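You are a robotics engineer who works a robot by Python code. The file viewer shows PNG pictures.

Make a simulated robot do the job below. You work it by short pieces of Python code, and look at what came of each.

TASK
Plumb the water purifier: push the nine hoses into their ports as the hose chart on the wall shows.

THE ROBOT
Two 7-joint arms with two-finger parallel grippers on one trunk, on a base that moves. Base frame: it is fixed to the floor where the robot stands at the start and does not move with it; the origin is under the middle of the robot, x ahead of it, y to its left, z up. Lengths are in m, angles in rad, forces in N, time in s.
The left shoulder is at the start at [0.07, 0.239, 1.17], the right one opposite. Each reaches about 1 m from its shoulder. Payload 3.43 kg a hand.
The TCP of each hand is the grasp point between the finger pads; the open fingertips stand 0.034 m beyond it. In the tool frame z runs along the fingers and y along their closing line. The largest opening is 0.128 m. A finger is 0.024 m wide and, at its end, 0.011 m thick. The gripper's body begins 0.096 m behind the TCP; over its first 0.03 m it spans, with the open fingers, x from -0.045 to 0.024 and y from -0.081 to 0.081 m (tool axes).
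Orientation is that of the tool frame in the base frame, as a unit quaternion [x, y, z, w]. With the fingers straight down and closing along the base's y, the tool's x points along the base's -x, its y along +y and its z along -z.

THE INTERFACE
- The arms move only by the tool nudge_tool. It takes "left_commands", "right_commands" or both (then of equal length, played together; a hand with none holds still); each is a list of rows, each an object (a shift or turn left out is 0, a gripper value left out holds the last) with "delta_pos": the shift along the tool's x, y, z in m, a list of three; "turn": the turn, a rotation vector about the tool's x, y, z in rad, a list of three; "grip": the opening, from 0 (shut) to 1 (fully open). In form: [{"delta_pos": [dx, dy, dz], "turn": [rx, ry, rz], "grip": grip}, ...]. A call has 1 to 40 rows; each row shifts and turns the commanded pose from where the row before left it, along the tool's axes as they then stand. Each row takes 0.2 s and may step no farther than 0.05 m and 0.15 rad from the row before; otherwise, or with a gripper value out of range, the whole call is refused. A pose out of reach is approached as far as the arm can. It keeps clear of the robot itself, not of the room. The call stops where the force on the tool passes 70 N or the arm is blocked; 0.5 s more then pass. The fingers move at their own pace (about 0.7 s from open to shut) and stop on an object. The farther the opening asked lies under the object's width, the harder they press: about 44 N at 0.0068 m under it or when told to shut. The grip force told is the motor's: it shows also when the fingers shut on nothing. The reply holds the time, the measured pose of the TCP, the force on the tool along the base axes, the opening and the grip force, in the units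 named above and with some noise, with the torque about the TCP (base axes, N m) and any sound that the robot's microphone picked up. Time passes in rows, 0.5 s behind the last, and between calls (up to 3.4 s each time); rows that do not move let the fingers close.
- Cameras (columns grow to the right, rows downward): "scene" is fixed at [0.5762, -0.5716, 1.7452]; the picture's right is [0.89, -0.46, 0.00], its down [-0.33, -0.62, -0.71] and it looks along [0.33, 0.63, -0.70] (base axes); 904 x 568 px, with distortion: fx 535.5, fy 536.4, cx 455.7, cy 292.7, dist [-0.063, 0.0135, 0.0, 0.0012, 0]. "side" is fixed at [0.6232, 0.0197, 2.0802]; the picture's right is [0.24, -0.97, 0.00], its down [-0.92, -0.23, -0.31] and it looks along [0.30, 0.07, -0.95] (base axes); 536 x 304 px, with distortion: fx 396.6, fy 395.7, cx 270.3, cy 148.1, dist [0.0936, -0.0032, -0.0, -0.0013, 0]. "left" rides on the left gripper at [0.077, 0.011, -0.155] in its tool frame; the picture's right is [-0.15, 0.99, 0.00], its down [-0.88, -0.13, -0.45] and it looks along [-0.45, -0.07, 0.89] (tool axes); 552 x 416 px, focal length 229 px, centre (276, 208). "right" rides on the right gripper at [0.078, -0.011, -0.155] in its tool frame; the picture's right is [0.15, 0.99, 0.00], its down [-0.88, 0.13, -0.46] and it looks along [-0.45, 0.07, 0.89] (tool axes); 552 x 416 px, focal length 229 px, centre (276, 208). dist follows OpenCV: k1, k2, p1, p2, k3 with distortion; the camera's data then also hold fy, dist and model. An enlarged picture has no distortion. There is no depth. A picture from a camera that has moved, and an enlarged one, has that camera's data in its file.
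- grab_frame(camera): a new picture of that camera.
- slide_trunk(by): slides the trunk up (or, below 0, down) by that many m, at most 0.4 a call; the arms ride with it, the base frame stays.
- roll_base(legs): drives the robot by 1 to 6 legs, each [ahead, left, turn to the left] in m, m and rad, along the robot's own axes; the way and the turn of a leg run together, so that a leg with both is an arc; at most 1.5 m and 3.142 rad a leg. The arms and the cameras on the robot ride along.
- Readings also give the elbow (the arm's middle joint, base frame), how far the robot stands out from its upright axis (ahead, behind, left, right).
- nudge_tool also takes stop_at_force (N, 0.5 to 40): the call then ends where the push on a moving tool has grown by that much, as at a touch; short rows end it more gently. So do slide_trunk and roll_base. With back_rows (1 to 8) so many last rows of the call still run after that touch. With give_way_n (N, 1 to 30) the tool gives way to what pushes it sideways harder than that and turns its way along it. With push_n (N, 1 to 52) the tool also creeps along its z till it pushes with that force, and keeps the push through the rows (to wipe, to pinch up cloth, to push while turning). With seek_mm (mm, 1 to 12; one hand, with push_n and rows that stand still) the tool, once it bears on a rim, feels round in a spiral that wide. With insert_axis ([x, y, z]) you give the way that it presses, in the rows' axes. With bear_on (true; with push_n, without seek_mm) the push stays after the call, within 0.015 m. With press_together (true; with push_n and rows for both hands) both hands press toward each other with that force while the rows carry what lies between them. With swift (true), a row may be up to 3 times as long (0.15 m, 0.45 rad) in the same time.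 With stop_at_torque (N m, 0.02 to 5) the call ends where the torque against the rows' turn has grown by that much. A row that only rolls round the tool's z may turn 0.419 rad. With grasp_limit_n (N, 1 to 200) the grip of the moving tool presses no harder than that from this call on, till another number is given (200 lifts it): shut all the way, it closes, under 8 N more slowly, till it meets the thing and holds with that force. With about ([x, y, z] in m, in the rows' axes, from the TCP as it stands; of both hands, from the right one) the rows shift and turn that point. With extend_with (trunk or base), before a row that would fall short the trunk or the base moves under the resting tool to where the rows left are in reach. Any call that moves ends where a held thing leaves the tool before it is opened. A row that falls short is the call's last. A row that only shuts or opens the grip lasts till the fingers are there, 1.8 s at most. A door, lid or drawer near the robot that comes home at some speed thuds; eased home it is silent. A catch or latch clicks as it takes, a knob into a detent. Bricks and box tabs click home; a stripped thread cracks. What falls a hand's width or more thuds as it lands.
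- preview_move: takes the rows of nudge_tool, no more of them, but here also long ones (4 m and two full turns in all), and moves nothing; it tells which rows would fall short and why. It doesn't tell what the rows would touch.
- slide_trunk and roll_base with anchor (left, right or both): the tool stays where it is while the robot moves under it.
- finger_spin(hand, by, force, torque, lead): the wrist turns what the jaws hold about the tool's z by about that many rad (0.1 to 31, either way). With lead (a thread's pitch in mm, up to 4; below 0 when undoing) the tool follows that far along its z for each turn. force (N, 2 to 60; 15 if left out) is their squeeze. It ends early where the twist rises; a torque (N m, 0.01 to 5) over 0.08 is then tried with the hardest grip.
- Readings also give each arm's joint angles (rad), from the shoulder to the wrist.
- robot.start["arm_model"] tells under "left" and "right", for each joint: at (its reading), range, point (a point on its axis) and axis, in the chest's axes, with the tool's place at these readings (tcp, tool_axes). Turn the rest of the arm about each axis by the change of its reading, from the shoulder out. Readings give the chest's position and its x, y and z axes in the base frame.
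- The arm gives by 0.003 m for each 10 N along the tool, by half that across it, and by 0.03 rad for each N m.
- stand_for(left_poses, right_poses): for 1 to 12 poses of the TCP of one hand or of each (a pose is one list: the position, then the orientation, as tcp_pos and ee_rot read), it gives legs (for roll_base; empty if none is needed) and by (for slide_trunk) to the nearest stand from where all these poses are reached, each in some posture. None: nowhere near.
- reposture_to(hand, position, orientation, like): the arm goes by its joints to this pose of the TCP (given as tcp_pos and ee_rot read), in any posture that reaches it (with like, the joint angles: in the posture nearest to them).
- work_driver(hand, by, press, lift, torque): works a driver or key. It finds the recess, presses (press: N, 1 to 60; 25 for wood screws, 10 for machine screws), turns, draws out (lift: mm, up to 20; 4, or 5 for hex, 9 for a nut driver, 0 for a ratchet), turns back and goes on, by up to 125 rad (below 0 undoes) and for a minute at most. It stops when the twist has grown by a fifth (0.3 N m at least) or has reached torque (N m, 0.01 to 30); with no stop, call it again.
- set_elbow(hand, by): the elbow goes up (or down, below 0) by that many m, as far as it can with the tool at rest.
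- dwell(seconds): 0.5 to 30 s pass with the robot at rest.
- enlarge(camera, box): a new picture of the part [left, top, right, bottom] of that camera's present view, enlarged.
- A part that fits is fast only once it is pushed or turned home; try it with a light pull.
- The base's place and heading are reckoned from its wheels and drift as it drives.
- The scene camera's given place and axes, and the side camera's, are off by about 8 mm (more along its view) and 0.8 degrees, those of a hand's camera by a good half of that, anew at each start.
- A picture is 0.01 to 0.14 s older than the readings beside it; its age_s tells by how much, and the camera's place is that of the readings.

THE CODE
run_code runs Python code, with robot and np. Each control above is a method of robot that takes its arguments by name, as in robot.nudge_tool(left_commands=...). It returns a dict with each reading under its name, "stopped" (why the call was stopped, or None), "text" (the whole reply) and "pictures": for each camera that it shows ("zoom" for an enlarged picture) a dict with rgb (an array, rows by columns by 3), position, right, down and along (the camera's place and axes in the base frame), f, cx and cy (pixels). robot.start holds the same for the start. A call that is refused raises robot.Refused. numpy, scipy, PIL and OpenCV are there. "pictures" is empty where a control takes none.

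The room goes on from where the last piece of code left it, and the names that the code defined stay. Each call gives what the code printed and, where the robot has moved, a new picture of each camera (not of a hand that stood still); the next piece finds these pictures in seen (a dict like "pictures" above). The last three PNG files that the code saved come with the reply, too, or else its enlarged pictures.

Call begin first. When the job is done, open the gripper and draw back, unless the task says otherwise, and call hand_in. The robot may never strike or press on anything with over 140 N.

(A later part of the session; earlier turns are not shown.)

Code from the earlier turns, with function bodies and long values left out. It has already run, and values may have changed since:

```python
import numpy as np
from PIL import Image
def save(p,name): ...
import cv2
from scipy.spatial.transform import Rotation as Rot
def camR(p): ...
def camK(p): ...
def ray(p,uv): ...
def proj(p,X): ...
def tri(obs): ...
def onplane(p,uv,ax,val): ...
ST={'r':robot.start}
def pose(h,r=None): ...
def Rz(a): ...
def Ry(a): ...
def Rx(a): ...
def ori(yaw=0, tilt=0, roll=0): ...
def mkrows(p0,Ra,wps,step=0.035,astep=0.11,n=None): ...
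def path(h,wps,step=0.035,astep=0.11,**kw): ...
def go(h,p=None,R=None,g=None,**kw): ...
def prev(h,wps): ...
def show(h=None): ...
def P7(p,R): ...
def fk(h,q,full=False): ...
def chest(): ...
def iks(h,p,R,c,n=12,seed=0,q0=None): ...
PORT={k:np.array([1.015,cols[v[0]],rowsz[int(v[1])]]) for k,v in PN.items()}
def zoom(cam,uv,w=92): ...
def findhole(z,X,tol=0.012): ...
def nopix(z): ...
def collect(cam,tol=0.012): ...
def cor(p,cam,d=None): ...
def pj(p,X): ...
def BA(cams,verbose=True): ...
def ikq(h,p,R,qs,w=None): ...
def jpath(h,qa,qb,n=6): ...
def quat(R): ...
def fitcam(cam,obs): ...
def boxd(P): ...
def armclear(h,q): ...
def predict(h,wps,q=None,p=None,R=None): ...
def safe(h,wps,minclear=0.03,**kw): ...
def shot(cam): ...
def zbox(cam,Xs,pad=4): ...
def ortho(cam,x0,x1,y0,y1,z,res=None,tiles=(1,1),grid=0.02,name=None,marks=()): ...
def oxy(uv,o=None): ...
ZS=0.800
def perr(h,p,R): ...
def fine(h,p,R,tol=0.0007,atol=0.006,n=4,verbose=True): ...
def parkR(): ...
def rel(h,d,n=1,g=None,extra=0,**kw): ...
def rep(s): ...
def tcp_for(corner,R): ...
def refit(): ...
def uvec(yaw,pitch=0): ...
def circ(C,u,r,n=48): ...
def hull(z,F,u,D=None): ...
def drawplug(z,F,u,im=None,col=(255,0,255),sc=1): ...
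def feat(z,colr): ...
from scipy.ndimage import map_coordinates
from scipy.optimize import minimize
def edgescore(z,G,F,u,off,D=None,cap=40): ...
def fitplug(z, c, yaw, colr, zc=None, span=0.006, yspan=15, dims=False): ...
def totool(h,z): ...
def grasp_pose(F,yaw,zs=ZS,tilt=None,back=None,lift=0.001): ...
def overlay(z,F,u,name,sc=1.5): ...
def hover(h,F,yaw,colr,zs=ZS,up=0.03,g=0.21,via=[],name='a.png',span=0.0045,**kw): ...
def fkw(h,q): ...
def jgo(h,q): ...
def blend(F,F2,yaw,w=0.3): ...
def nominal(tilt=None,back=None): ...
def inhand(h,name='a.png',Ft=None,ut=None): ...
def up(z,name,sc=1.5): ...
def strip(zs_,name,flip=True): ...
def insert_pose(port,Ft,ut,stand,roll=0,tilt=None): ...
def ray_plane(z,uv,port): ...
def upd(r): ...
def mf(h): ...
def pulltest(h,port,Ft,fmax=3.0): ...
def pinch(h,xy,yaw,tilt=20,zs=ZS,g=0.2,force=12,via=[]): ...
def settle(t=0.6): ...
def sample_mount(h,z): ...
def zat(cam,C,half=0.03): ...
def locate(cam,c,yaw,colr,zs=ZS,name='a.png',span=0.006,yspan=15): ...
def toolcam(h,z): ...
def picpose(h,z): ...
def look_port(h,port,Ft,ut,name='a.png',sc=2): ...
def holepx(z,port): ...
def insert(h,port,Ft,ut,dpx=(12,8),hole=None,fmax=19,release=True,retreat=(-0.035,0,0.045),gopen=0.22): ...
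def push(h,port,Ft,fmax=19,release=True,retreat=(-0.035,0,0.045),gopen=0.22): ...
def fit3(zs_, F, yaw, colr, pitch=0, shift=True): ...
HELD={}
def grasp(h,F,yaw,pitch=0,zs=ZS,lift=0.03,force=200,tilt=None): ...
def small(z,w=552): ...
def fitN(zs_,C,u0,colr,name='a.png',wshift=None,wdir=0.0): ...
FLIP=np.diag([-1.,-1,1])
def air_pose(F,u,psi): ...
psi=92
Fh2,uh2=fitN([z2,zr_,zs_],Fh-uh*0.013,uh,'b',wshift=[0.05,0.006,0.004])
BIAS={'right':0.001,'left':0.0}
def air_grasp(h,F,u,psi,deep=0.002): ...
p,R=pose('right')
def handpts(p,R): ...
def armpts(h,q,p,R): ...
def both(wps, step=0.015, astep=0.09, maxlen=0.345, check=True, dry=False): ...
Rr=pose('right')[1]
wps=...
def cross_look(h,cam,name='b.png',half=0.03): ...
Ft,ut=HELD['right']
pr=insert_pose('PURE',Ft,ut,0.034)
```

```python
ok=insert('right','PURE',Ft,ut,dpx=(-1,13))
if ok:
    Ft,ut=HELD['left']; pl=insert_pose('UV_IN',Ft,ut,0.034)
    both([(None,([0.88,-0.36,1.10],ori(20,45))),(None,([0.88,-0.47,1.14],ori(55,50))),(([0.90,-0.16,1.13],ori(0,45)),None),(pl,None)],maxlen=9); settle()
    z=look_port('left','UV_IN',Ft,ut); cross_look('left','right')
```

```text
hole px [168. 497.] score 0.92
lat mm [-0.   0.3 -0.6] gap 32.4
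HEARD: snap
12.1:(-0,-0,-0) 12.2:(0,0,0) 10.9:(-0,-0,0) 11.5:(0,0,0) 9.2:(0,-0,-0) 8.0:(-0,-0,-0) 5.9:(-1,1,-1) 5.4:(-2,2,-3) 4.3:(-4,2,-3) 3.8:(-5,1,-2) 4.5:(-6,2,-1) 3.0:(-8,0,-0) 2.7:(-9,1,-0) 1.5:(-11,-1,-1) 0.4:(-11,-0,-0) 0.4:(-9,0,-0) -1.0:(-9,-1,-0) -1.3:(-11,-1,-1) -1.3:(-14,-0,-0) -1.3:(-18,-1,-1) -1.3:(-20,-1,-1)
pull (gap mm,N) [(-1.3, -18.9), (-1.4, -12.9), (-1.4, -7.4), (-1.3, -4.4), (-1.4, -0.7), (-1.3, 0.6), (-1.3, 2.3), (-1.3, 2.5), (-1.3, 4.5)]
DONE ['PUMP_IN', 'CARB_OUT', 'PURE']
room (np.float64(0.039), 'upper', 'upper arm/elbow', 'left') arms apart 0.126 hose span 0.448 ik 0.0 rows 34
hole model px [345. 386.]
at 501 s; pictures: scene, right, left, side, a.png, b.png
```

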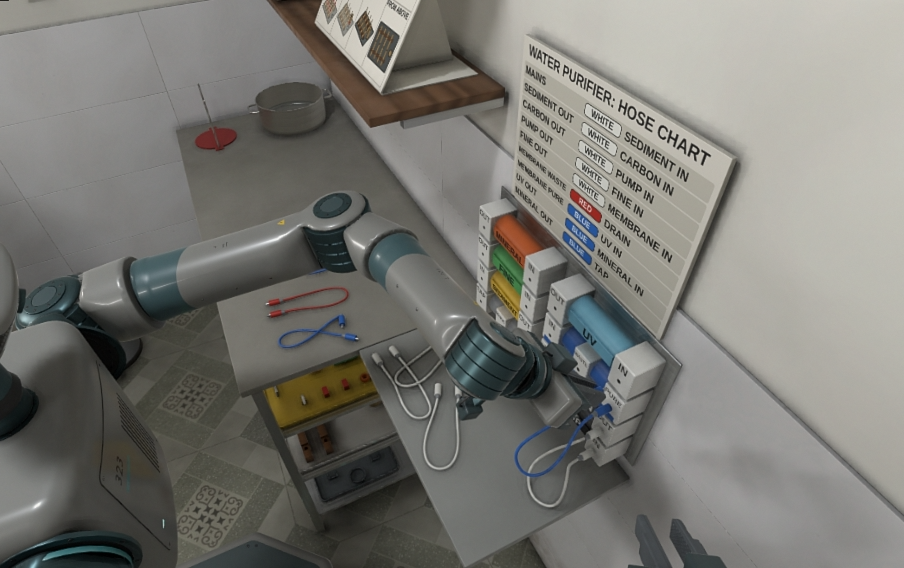

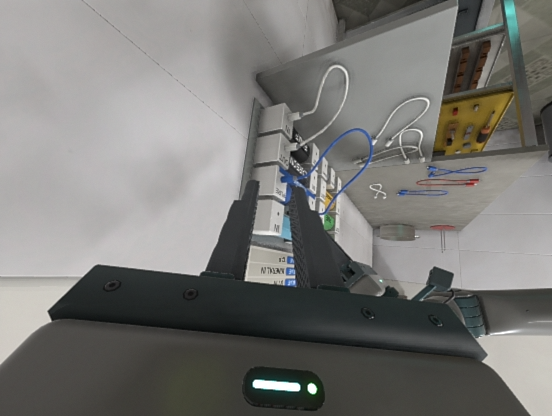

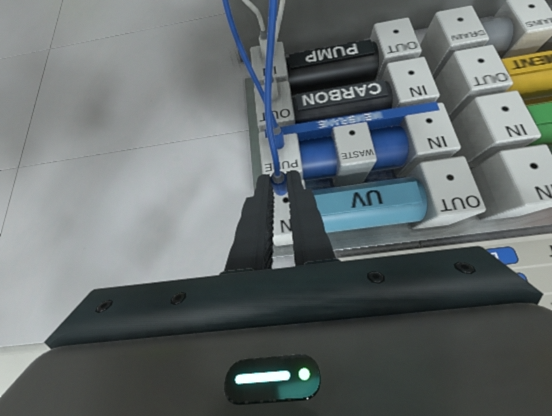

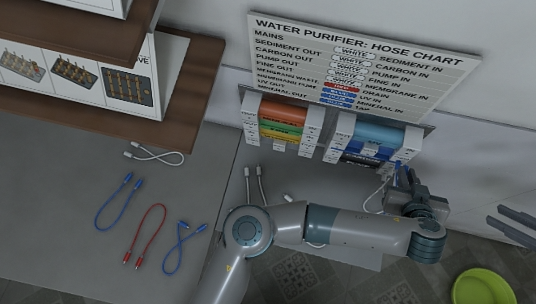

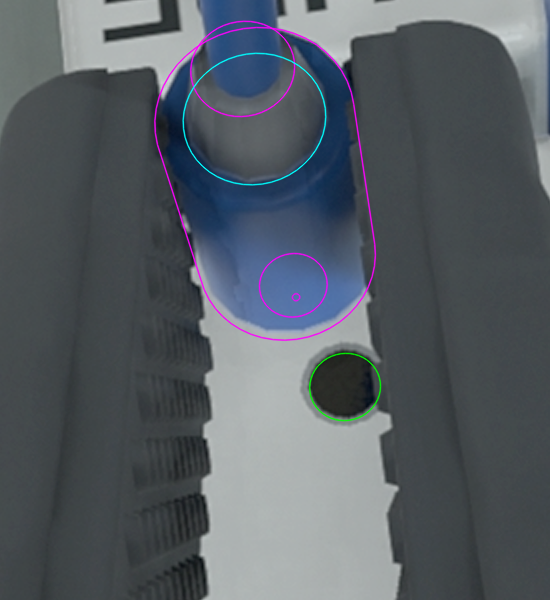

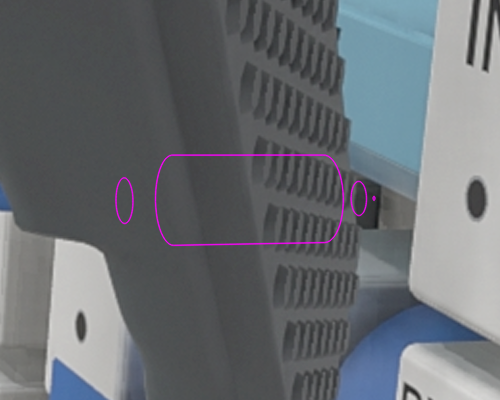

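```python
rel('right',[0,0,0],g=1.0,extra=2); cross_look('left','right')
z=look_port('left','UV_IN',Ft,ut)
ok=insert('left','UV_IN',Ft,ut,dpx=(-3,-8))
up(zat('right',PORT['PURE']+[-0.04,0,-0.02],0.11),'a.png',1.5)
```

```text
hole model px [344. 387.]
hole px [341. 384.] score 0.89
lat mm [-0.   2.2  0.2] gap 33.2
HEARD: snap
12.2:(-0,-0,-0) 12.1:(-0,0,-0) 11.3:(-0,0,-0) 9.7:(-0,-0,-0) 7.8:(-0,0,-0) 6.5:(-1,-1,-1) 5.9:(-2,-2,-0) 4.8:(-3,-2,-0) 4.4:(-5,-1,-0) 3.2:(-6,-1,-1) 3.1:(-8,-1,-0) 4.0:(-9,1,-1) 3.7:(-10,1,-0) 2.9:(-11,0,-1) 0.1:(-11,1,-0) -0.4:(-9,1,-1) -0.9:(-10,1,-1) -0.6:(-13,1,-1) -0.7:(-17,0,-1) -0.7:(-19,0,-1)
pull (gap mm,N) [(-0.8, -15.5), (-0.7, -10.1), (-0.7, -6.7), (-0.8, -3.8), (-0.7, -1.2), (-1.1, 1.3), (-1.1, 1.4), (-1.1, 2.0), (-1.1, 4.8)]
DONE ['PUMP_IN', 'CARB_OUT', 'PURE', 'UV_IN']
at 532 s; pictures: scene, right, left, side, b.png, a.png
```

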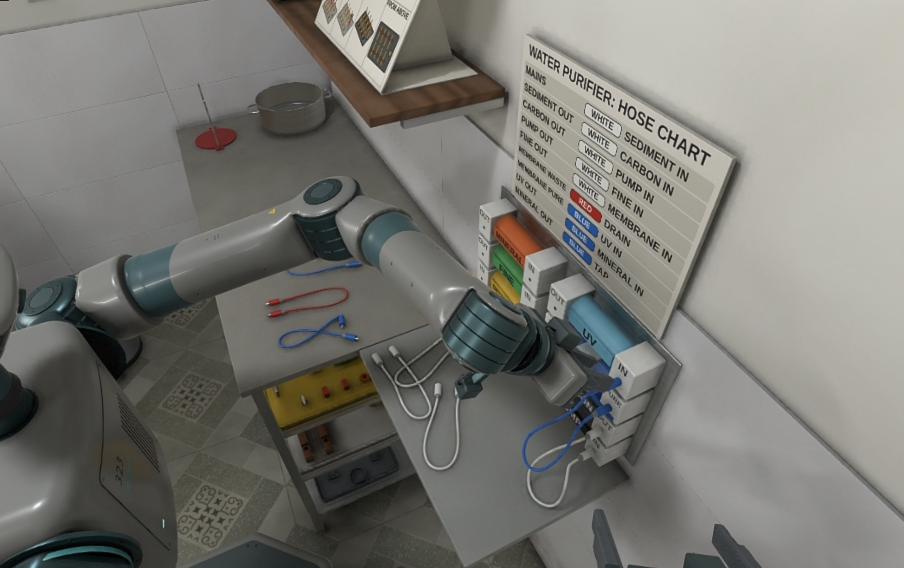

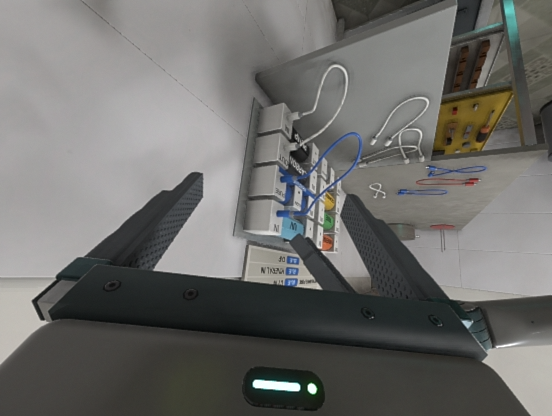

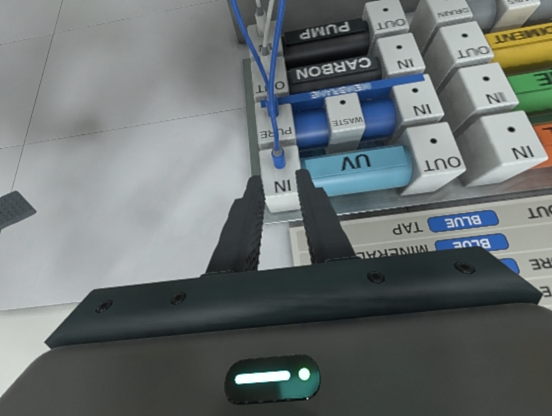

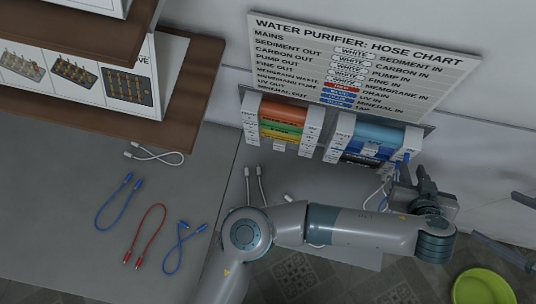

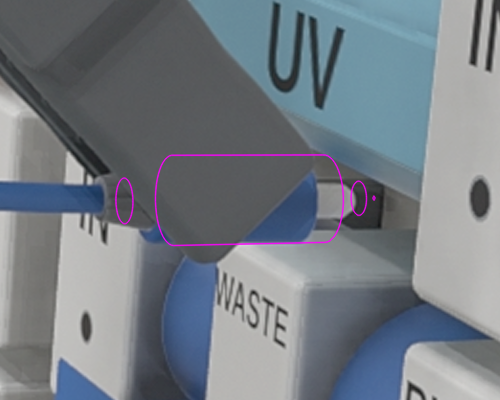

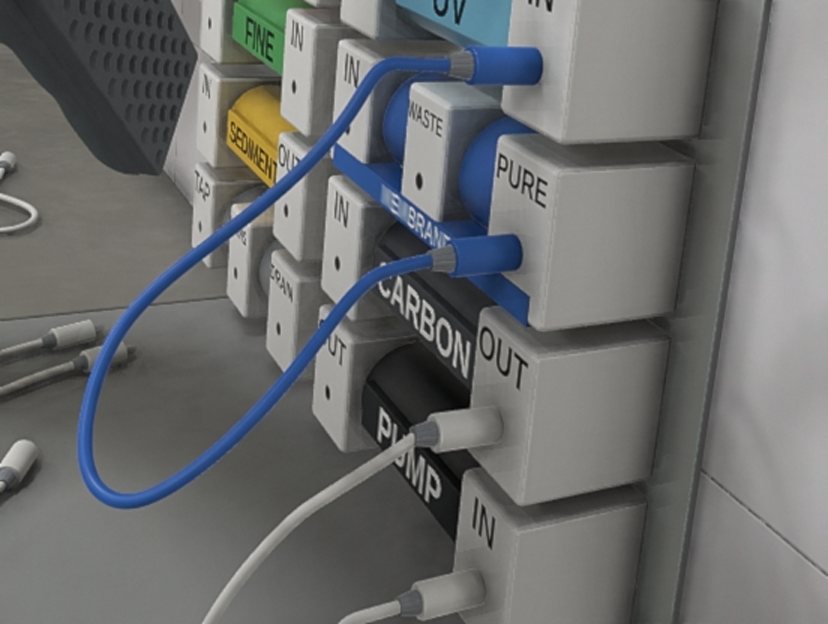

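```python
def fitrest(zs_,c,yaw,colr,zs=ZS,name='a.png',wshift=None):
    Gs=[feat(z,colr) for z in zs_]; C0=np.array([c[0],c[1],zs+0.007]); ss=[z['f']/((C0-z['position'])@z['along']) for z in zs_]
    wshift=wshift or [0.03]+[0.008]*(len(zs_)-1)
    def mk(x):
        pt=x[3]*3; u=uvec(yaw+x[2]*3,pt); C=C0+[x[0]/1000,x[1]/1000,0.012*abs(np.sin(np.radians(pt)))]; return C+u*0.013,u
    x=np.zeros(4+2*len(zs_))
    for sg,off in ((0.001,0.0018),(0.0005,0.001),(0.0002,0.0005)):
        Gb=[cv2.GaussianBlur(G,(0,0),max(0.7,sg*s)) for G,s in zip(Gs,ss)]
        def f(x):
            Fx,u=mk(x); t=0.01*abs(x[3])
            for i,(z,G,s) in enumerate(zip(zs_,Gb,ss)):
                d=x[4+2*i:6+2*i]; t+=-edgescore(z,G,Fx+(z['right']*d[0]+z['down']*d[1])/1000,u,max(1.2,off*s))+wshift[i]*(d@d)
            return t
        for rep_ in range(2):
            x=minimize(f,x,method='Nelder-Mead',options=dict(initial_simplex=np.r_[[x],x+np.eye(len(x))*(1.5 if sg>0.0007 else 0.5)],xatol=0.02,fatol=1e-4,maxfev=700,adaptive=True)).x
    Fx,u=mk(x); ims=[]
    for i,z in enumerate(zs_):
        d=x[4+2*i:6+2*i]; Fi=Fx+(z['right']*d[0]+z['down']*d[1])/1000; cc=pj(z,Fi-u*0.013)[0][0]
        w=ss[i]*0.032; k=180/w; M=np.array([[k,0,180-cc[0]*k],[0,k,180-cc[1]*k]]); im=cv2.warpAffine(np.asarray(z['rgb']).astype(np.uint8),M,(360,360),flags=cv2.INTER_CUBIC)
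        z2=dict(z); z2['f']=z['f']*k; z2['cx']=z['cx']*k+M[0,2]; z2['cy']=z['cy']*k+M[1,2]; ims.append(drawplug(z2,Fi,u,im))
    Image.fromarray(np.hstack(ims)).save(name)
    print('rest F',Fx,'yaw',round(yaw+x[2]*3,1),'pitch',round(x[3]*3,1),'shifts',x[4:].round(1),'score',round(-f(x)/len(zs_),2))
    return Fx,yaw+x[2]*3,x[3]*3
def look_hover(h,c,yaw,colr,zs=ZS,via=[],g=0.21,span=0.0075,yspan=15,up_=0.03):
    z1=zat(h,[c[0],c[1],zs+0.007],0.028); F,yw,s=fitplug(z1,c,yaw,colr,zc=zs+0.007,span=span,yspan=yspan); print('first',F,round(yw,1),round(s,2))
    if s<0.45:
        overlay(z1,F,uvec(yw),'a.png',sc=1); raise RuntimeError('poor fit')
    p,R=grasp_pose(F,yw,zs)
    safe(h,list(via)+[(p+[0,0,up_+0.05]-uvec(yw)*0.02,R,g),(p+[0,0,up_],R,g)],minclear=0.02); settle()
    c2=F-uvec(yw)*0.013; z2=zat(h,c2,0.025)
    return fitrest([z2,z1],c2,yw,colr,zs)
safe('left',[([0.88,-0.1,1.15],ori(-10,45),1.0),([0.80,0.18,1.07],ori(-50,50)),([0.82,0.29,1.05],ori(-75,58))])
safe('right',[([0.84,-0.25,1.15],ori(20,40),0.5),([0.87,-0.02,1.08],ori(0,30)),([0.87,0.03,0.94],ori(0,20))]); settle()
o=ortho('right',0.76,0.96,-0.08,0.12,0.807,name='b.png',res=0.0003)
```

```text
at 542 s; pictures: scene, right, left, side, b.png
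```

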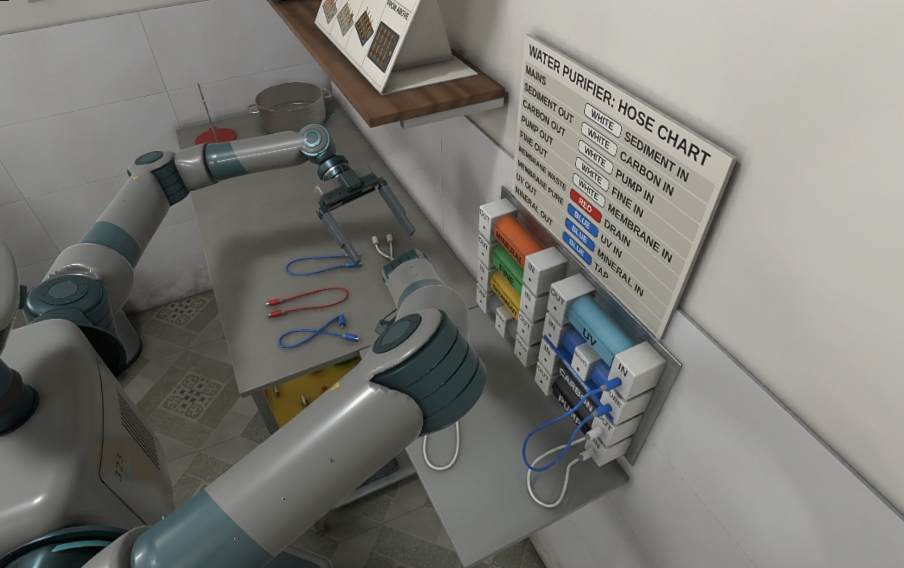

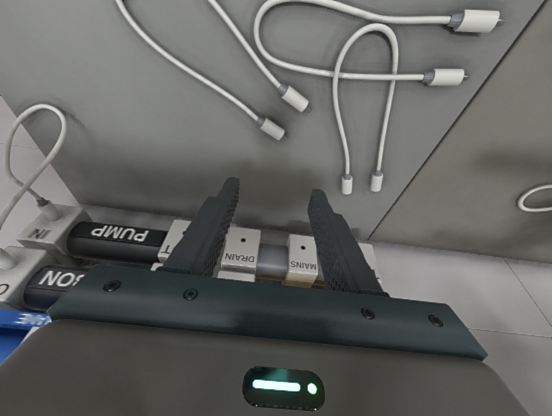

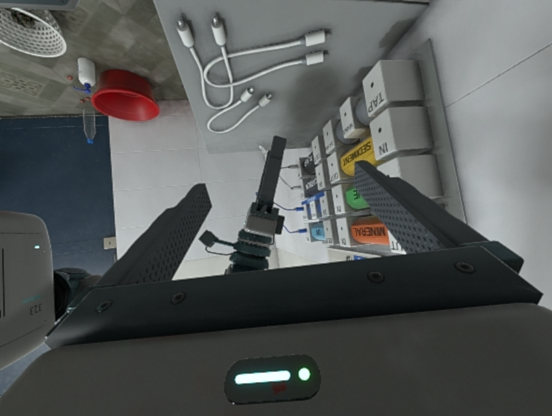

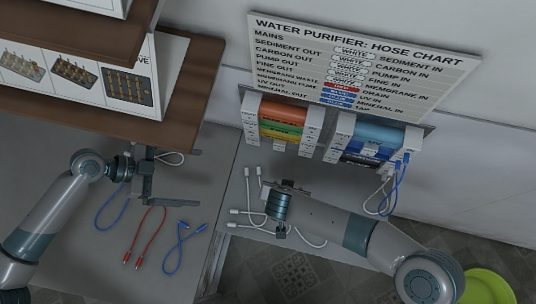

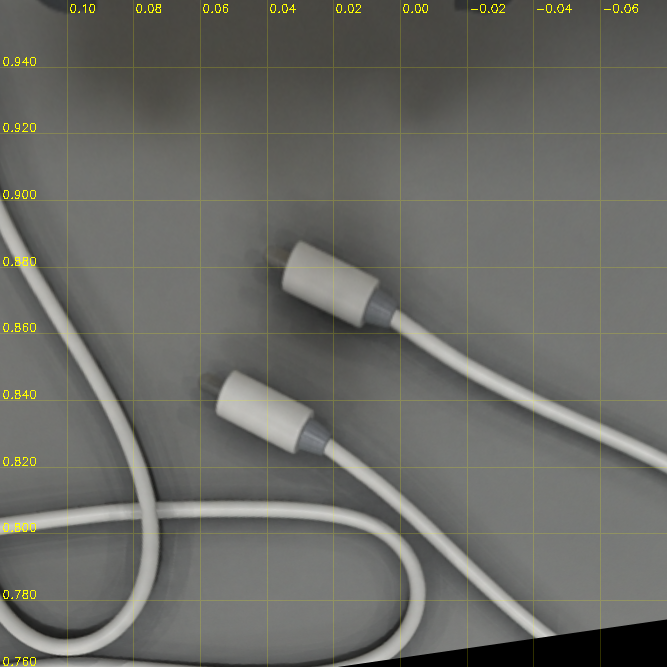

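```python
F,yw,pt=look_hover('right',(0.875,0.021),64,'w')
```

```text
first [0.8805 0.0327 0.807 ] 63.6 0.81
rest F [0.8792 0.0334 0.807 ] yaw 63.4 pitch -0.0 shifts [ 0.4  0.1 -0.8  1.1] score 0.67
at 546 s; pictures: scene, right, side, a.png
```

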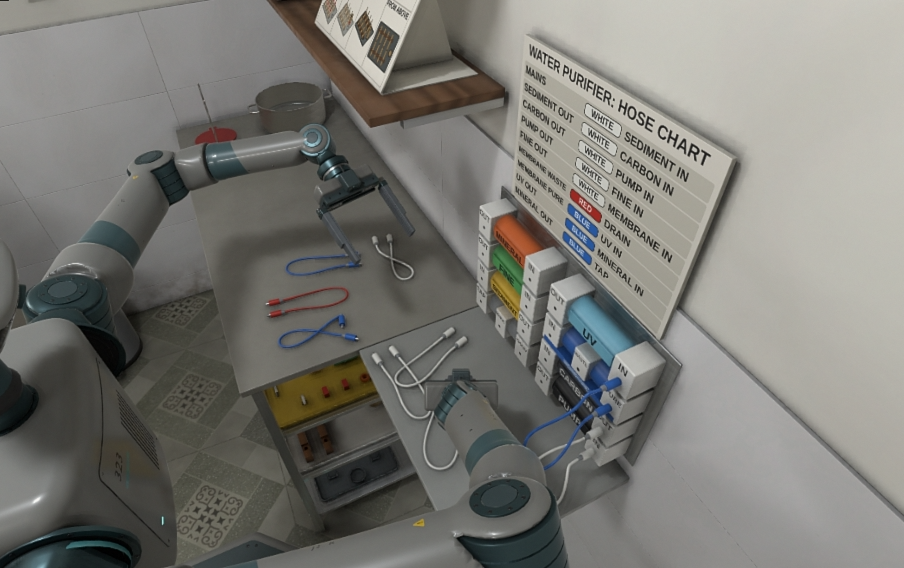

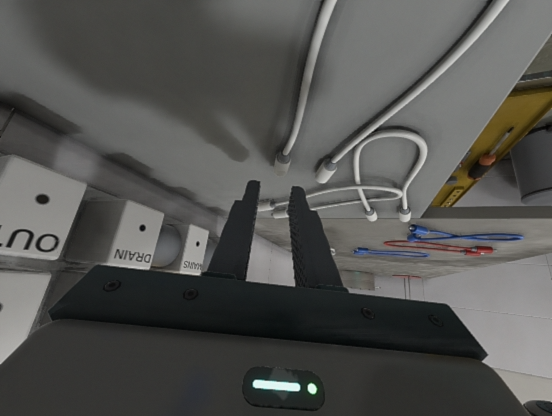

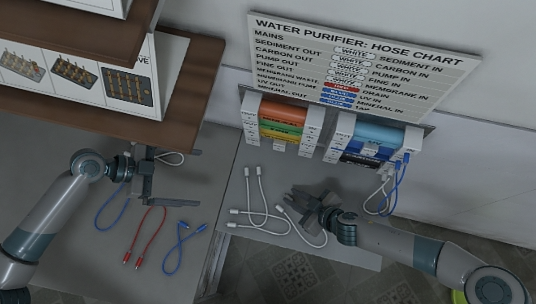

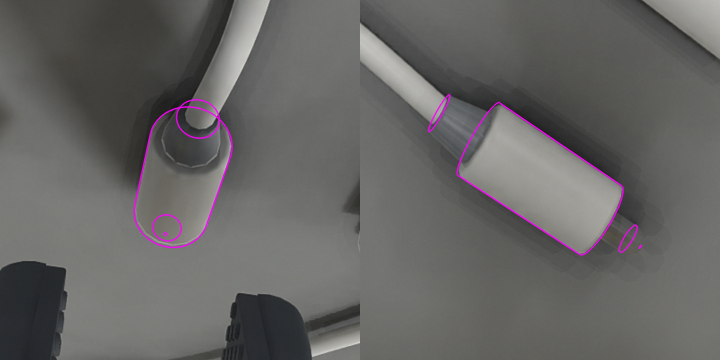

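```python
Ft,ut=grasp('right',F,yw,pt)
safe('right',[([0.87,-0.02,1.0],ori(40,45)),([0.88,-0.02,1.15],ori(10,45)),([0.88,-0.03,1.29],ori(0,45))],step=0.012); settle(4)
def peek(holder,cams,half=0.06):
    G=pose(holder)[0]+[-0.03,0,-0.375]; zz=[zat(c,G,half) for c in cams]
    for z,n in zip(zz,'abc'): save(z,n+'.png')
    return zz
zz=peek('right',['left','scene'])
```

```text
STOPPED: stopped in row 11 (right hand): the force on the tool changed by as much as was asked; the commanded pose now 
corner [0.8705 0.0131 0.7997] err mm [-0.7  1.6  1.3]
w 0.0123 Ft [-0.0071  0.      0.0439] nominal [-0.0071  0.      0.0446]
at 568 s; pictures: scene, right, side, a.png, b.png
```

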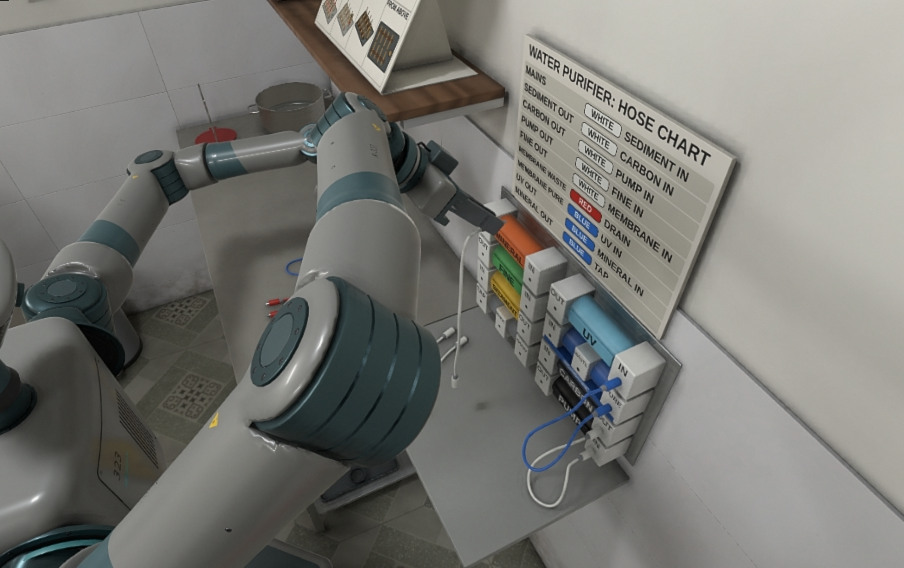

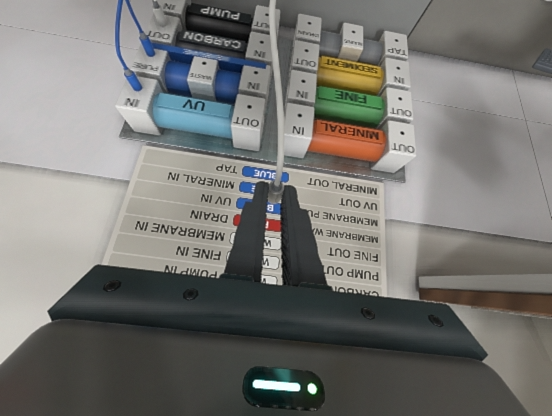

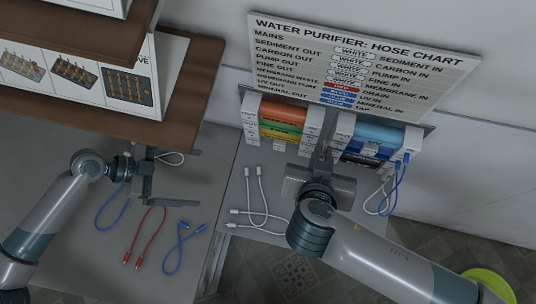

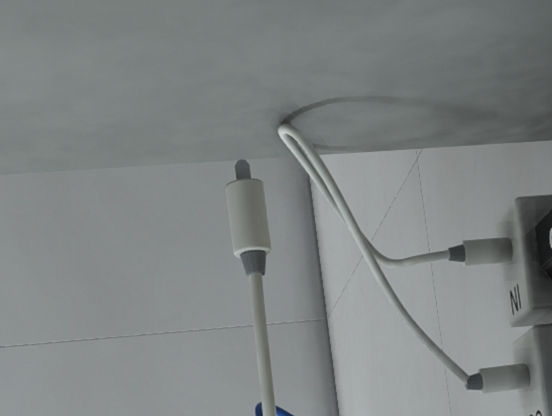

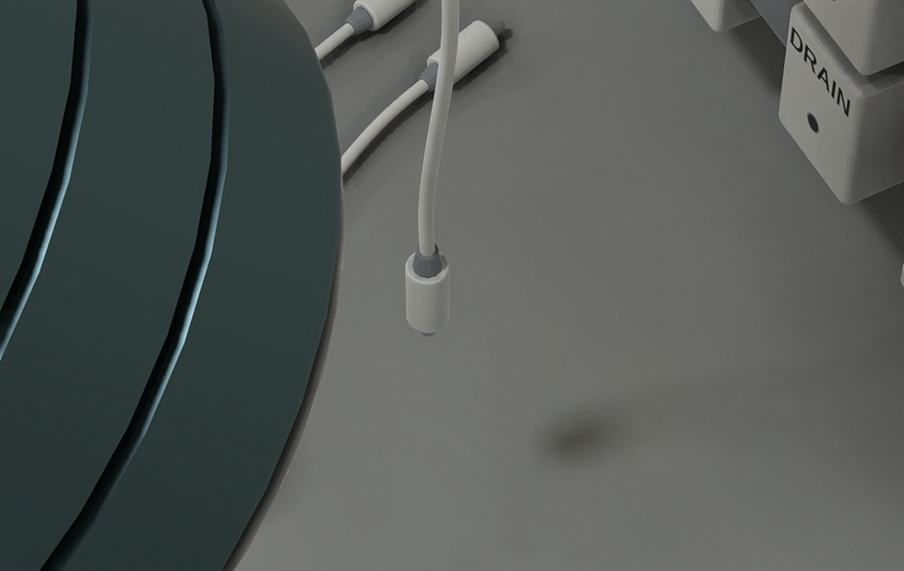

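```python
ST['abs']=False
def edgescore(z,G,F,u,off,D=None,cap=40):
    h=hull(z,F,u,D); h2=np.r_[h,h[:1]]; seg=np.linalg.norm(np.diff(h2,axis=0),axis=1); cs=np.r_[0,np.cumsum(seg)]
    t=np.linspace(0,cs[-1],120,endpoint=False); P=np.c_[np.interp(t,cs,h2[:,0]),np.interp(t,cs,h2[:,1])]
    T=np.roll(P,-1,0)-np.roll(P,1,0); N=np.c_[T[:,1],-T[:,0]]; N/=np.linalg.norm(N,axis=1)[:,None]+1e-9
    if ((P-P.mean(0))*N).sum()<0: N=-N
    a=map_coordinates(G,(P-N*off).T[::-1],order=1,mode='nearest'); b=map_coordinates(G,(P+N*off).T[::-1],order=1,mode='nearest')
    return np.tanh(np.abs(a-b)/18).mean() if ST['abs'] else np.tanh((a-b)/cap).mean()
def air_approach(h,zz,px,colr,psi,sgn=1,stage=None,g=0.24):
    ST['abs']=(colr=='w')
    C,e=tri(list(zip(zz,px))); print('tri',C,e)
    F,u=fitN(zz,C,[0,0,-1],colr,wdir=0.004)
    p,R=air_pose(F,np.array([0,0,-1.]),psi); d=uvec(psi)
    Rm=ori(psi,45)@Rot.from_rotvec([0,0,sgn*np.pi/2]).as_matrix()
    wps=[(p-d*0.26+[-0.02,0,0.06] if stage is None else stage,Rm,g),(p-d*0.17+[-0.01,0,0.05],R),(p-d*0.10+[0,0,0.02],R),(p-d*0.035,R)]
    safe(h,wps,step=0.025); settle(); show(h)
    z2=zat(h,F+[0,0,0.013],0.025)
    F,u=fitN([z2]+list(zz),F-u*0.013,u,colr,wshift=[0.05]+[0.005]*len(zz),wdir=0.002)
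    ST['abs']=False
    return F,u
psi=-88
Fh,uh=air_approach('left',zz,[(248,217),(428,293)],'w',psi)
```

```text
tri [ 0.8422 -0.0287  0.9174] [0.0001 0.0001]
fitN F [ 0.8422 -0.0279  0.9051] u [ 0.011  0.002 -1.   ] shifts [-0.2  0.   0.3 -0.1] score 0.62
NOT MOVED: left hand would fall short: row 7, 8, 9, 10, 11 (row 7: joint 7 at its end (1 is at the shoulder); short by 0.012 m and 0.227 rad; another posture of the arm reaches the last pose; with extend_with the robot looks for a place from which the rows are in reach)
Traceback (most recent call last):
  File "code72", line 22, in <module>
    Fh,uh=air_approach('left',zz,[(248,217),(428,293)],'w',psi)
          ~~~~~~~~~~~~^^^^^^^^^^^^^^^^^^^^^^^^^^^^^^^^^^^^^^^^^
  File "code72", line 16, in air_approach
    safe(h,wps,step=0.025); settle(); show(h)
    ~~~~^^^^^^^^^^^^^^^^^^
  File "code20", line 29, in safe
    print('NOT MOVED:',t); raise RuntimeError('reach')
                           ^^^^^^^^^^^^^^^^^^^^^^^^^^^
RuntimeError: reach
at 568 s; pictures: scene, side, a.png
```

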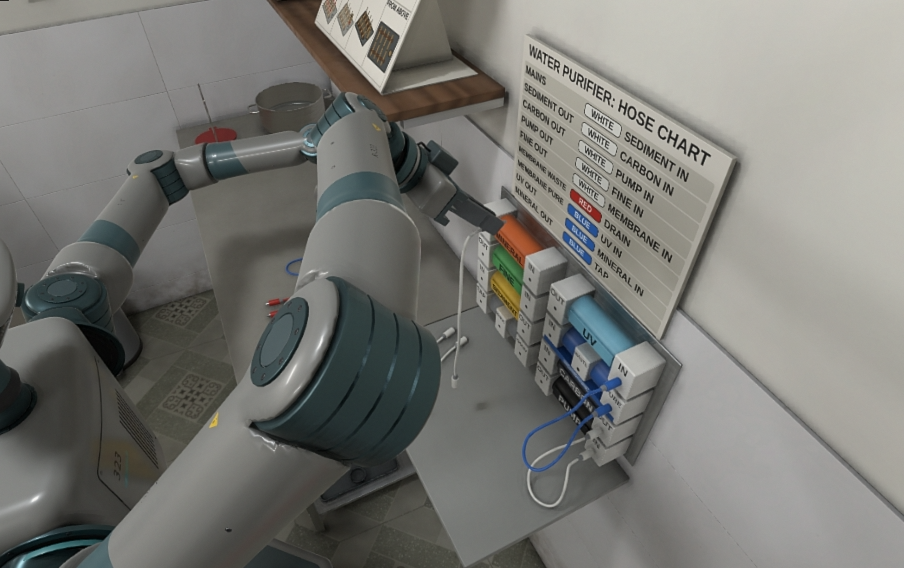

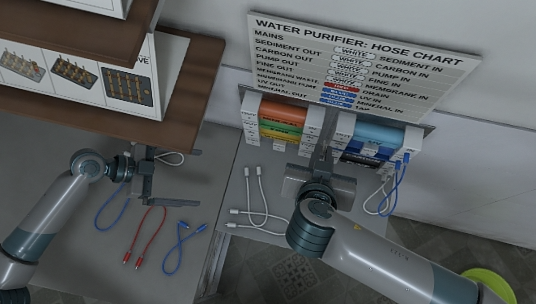

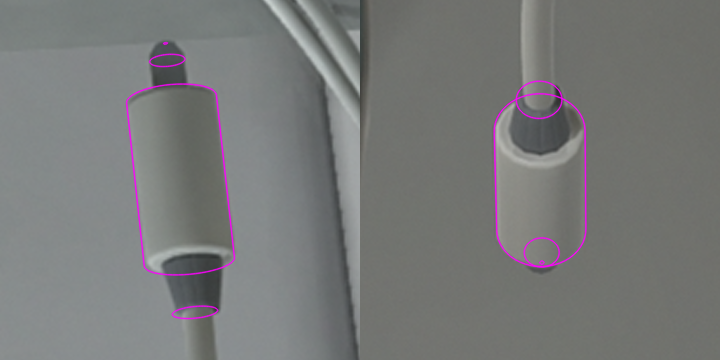

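```python
Fh,uh=air_approach('left',zz,[(248,217),(428,293)],'w',psi,sgn=-1)
```

```text
tri [ 0.8422 -0.0287  0.9174] [0.0001 0.0001]
fitN F [ 0.8422 -0.0279  0.9051] u [ 0.011  0.002 -1.   ] shifts [-0.2  0.   0.3 -0.1] score 0.62
left p [0.8417 0.0323 0.9437] z [ 0.0256 -0.7098 -0.7039] y [-0.9994 -0.0355 -0.0005] F [-0.7, -0.3, -0.1] w 0.0305 gf 0.1 elb [0.6114, 0.4425, 1.1809] q [1.63, 0.789, -1.826, 1.742, 2.183, -0.754, 2.231]
fitN F [ 0.8423 -0.0286  0.9055] u [ 0.003 -0.03  -1.   ] shifts [-0.  -0.1 -0.4 -0.4 -0.1  0. ] score 0.65
at 576 s; pictures: scene, left, side, a.png
```

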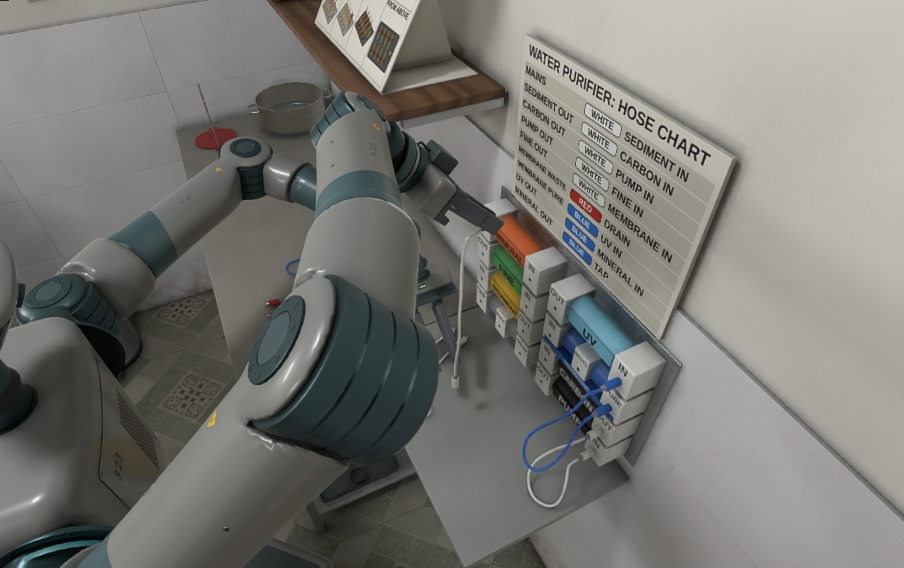

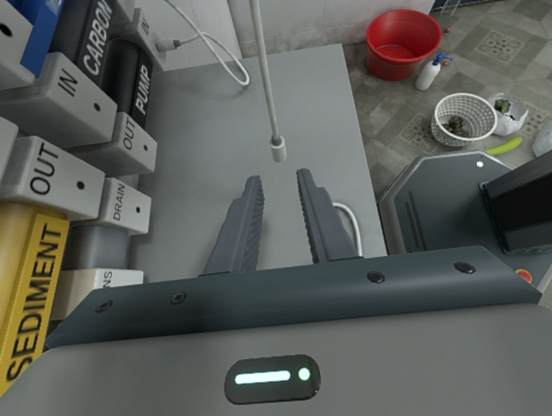

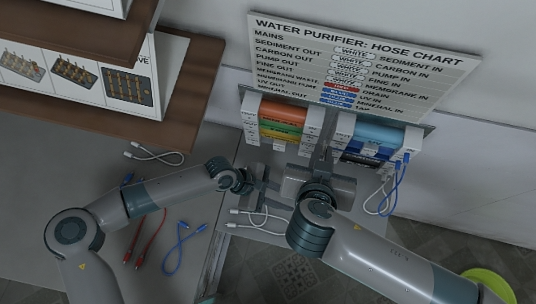

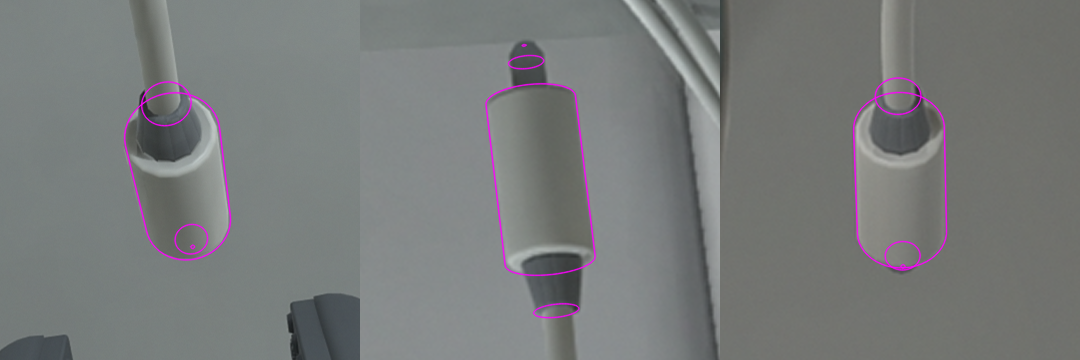

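```python
air_grasp('left',Fh,uh,psi)
Rl=pose('left')[1]
Ft,ut=HELD['right']; pr=insert_pose('PUMP_OUT',Ft,ut,0.034)
wps=[(([0.845,0.06,1.0],Rl),([0.88,-0.08,1.2],ori(0,45))),
     (([0.87,0.14,1.04],ori(-15,45)),([0.88,-0.09,1.10],ori(0,45))),
     (([0.89,0.145,0.99],ori(-25,45)),(pr[0]+[-0.02,0,0.04],pr[1])),(None,pr)]
both(wps,maxlen=0.36); settle()
z=look_port('right','PUMP_OUT',Ft,ut); cross_look('right','left')
```

```text
err mm [ 0.4 -0.8  0.6]
w 0.0123 39.7
room (np.float64(0.013), 'bracket', 'wrist', 'left') arms apart 0.089 hose span 0.26 ik 0.0 rows 48
Traceback (most recent call last):
  File "code74", line 7, in <module>
    both(wps,maxlen=0.36); settle()
    ~~~~^^^^^^^^^^^^^^^^^
  File "code65", line 28, in both
    if check and (worst[0]<0.02 or dmin<0.015 or lmax>maxlen): raise RuntimeError('check')
                                                               ^^^^^^^^^^^^^^^^^^^^^^^^^^^
RuntimeError: check
at 582 s; pictures: scene, left, side
```

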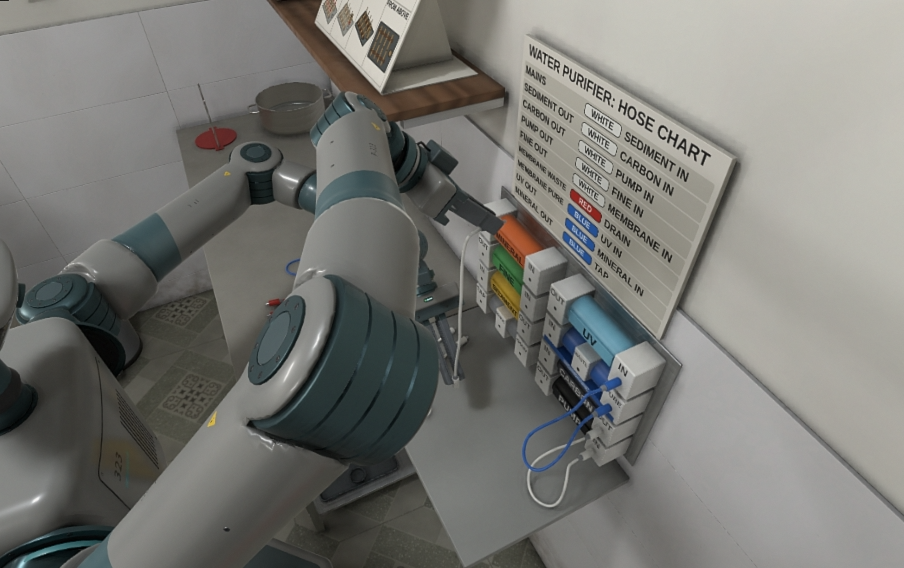

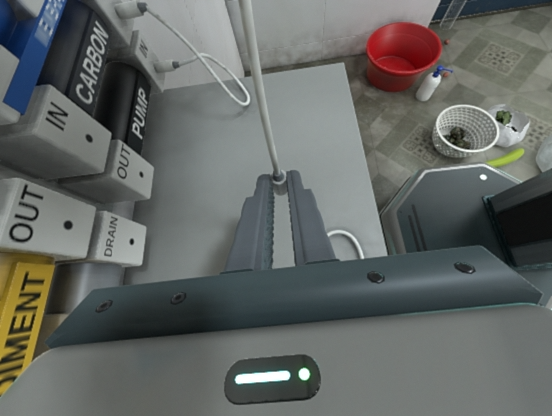

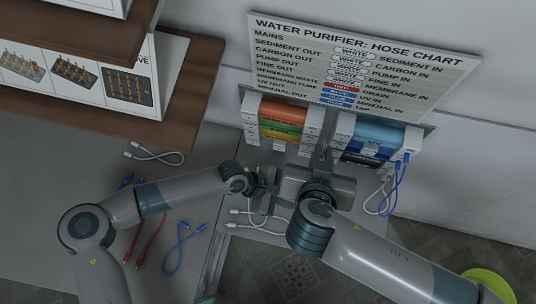

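```python
wps=[(([0.84,0.05,0.96],Rl),([0.88,-0.08,1.18],ori(0,45))),
     (([0.86,0.13,0.98],ori(-15,45)),([0.88,-0.09,1.10],ori(0,45))),
     (([0.89,0.145,0.98],ori(-25,45)),(pr[0]+[-0.02,0,0.04],pr[1])),(None,pr)]
both(wps,maxlen=0.36); settle(); show()
z=look_port('right','PUMP_OUT',Ft,ut); cross_look('right','left')
```

```text
room (np.float64(0.059), 'bracket', 'wrist', 'left') arms apart 0.1 hose span 0.288 ik 0.0 rows 49
left p [0.8918 0.144  0.9798] z [ 0.6404 -0.2984 -0.7077] y [ 0.4212  0.9069 -0.0013] F [0.1, 0.2, -0.3] w 0.0123 gf 40.6 elb [0.5657, 0.4802, 1.2604] q [1.937, 0.897, -2.138, 2.08, 0.892, -0.705, 1.126]
right p [ 0.9355 -0.0769  0.9006] z [ 0.7061  0.0105 -0.708 ] y [-0.0105  0.9999  0.0043] F [0.6, -0.1, -0.5] w 0.0123 gf 44.3 elb [0.7099, -0.3612, 1.2534] q [1.796, 0.169, -2.166, 1.766, 0.803, -1.11, 1.957]
hole model px [134. 512.]
at 594 s; pictures: scene, right, left, side, a.png, b.png
```

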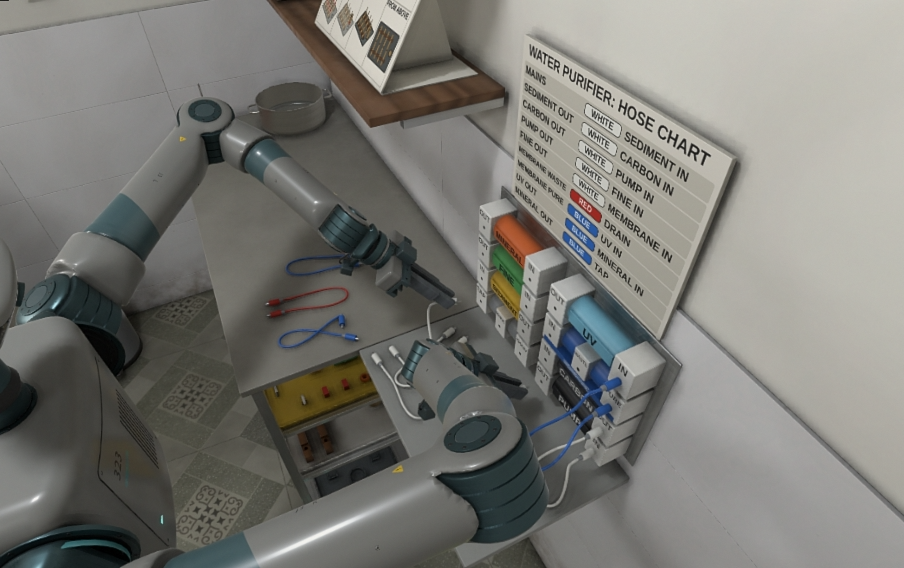

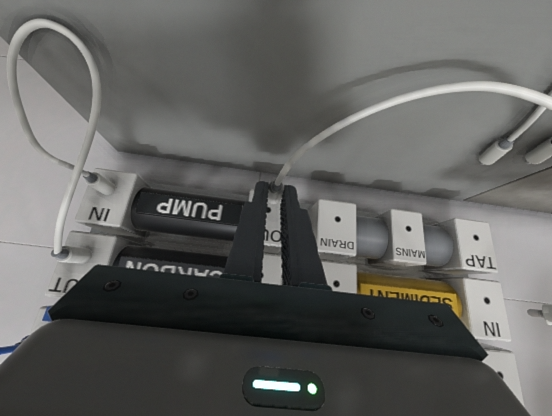

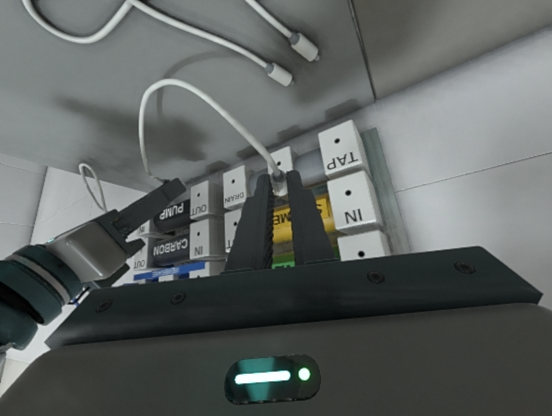

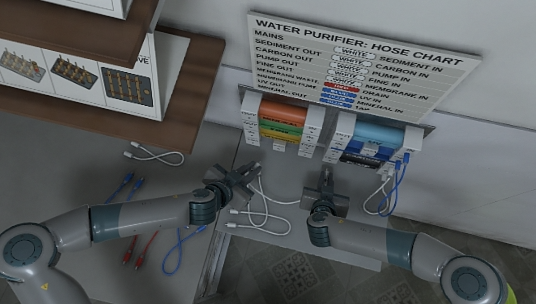

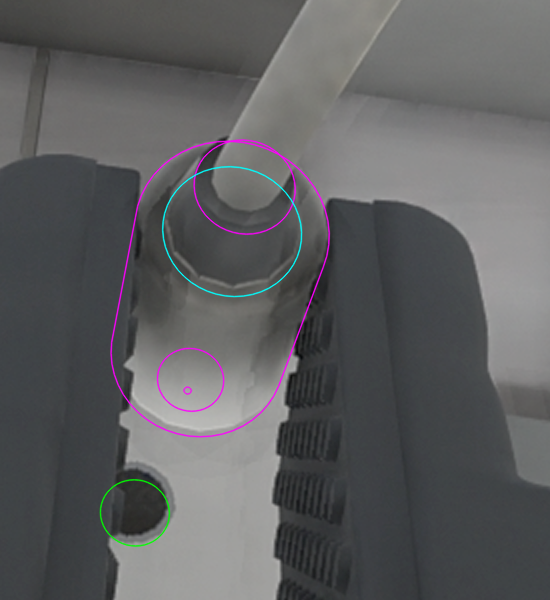

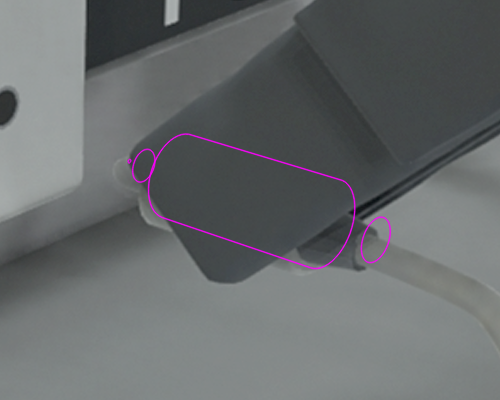

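```python
ok=insert('right','PUMP_OUT',Ft,ut,dpx=(0,-7),hole=(133,505))
if ok:
    Ft,ut=HELD['left']; pl=insert_pose('FINE_IN',Ft,ut,0.034)
    both([(None,([0.90,-0.10,1.08],ori(5,45))),(None,([0.88,-0.25,1.15],ori(40,45))),(([0.90,0.04,1.04],ori(0,45)),([0.90,-0.27,1.13],ori(65,45))),(pl,None)],maxlen=9,step=0.02); rel('right',[0,0,0],g=1.0,extra=2); settle()
    z=look_port('left','FINE_IN',Ft,ut); cross_look('left','right')
```

```text
lat mm [ 0.  -2.2  2.7] gap 36.0
HEARD: snap
11.7:(-0,0,-0) 11.1:(-0,0,-0) 9.7:(-0,-0,-0) 9.3:(-1,-0,1) 8.2:(-2,0,-0) 7.9:(-3,0,-0) 7.1:(-5,-1,-0) 6.6:(-7,-0,0) 6.1:(-9,-1,1) 6.0:(-9,-0,1) 5.1:(-11,-0,1) 4.6:(-12,-1,1) 1.6:(-10,-0,1) -0.6:(-9,0,1) -0.8:(-10,1,1) -0.9:(-14,-1,1) -0.8:(-16,-1,1) -0.9:(-19,-1,0) 1.6:(-22,-1,0)
pull (gap mm,N) [(1.5, -20.1), (1.5, -14.3), (1.5, -9.1), (1.5, -5.5), (1.5, -4.0), (1.5, -0.5), (1.5, 1.1), (1.6, 0.9), (1.5, 3.0)]
DONE ['PUMP_IN', 'CARB_OUT', 'PURE', 'UV_IN', 'PUMP_OUT']
room (np.float64(0.043), 'upper', 'forearm', 'left') arms apart 0.122 hose span 0.426 ik 0.0 rows 25
hole model px [321. 403.]
at 629 s; pictures: scene, right, left, side, a.png, b.png
```

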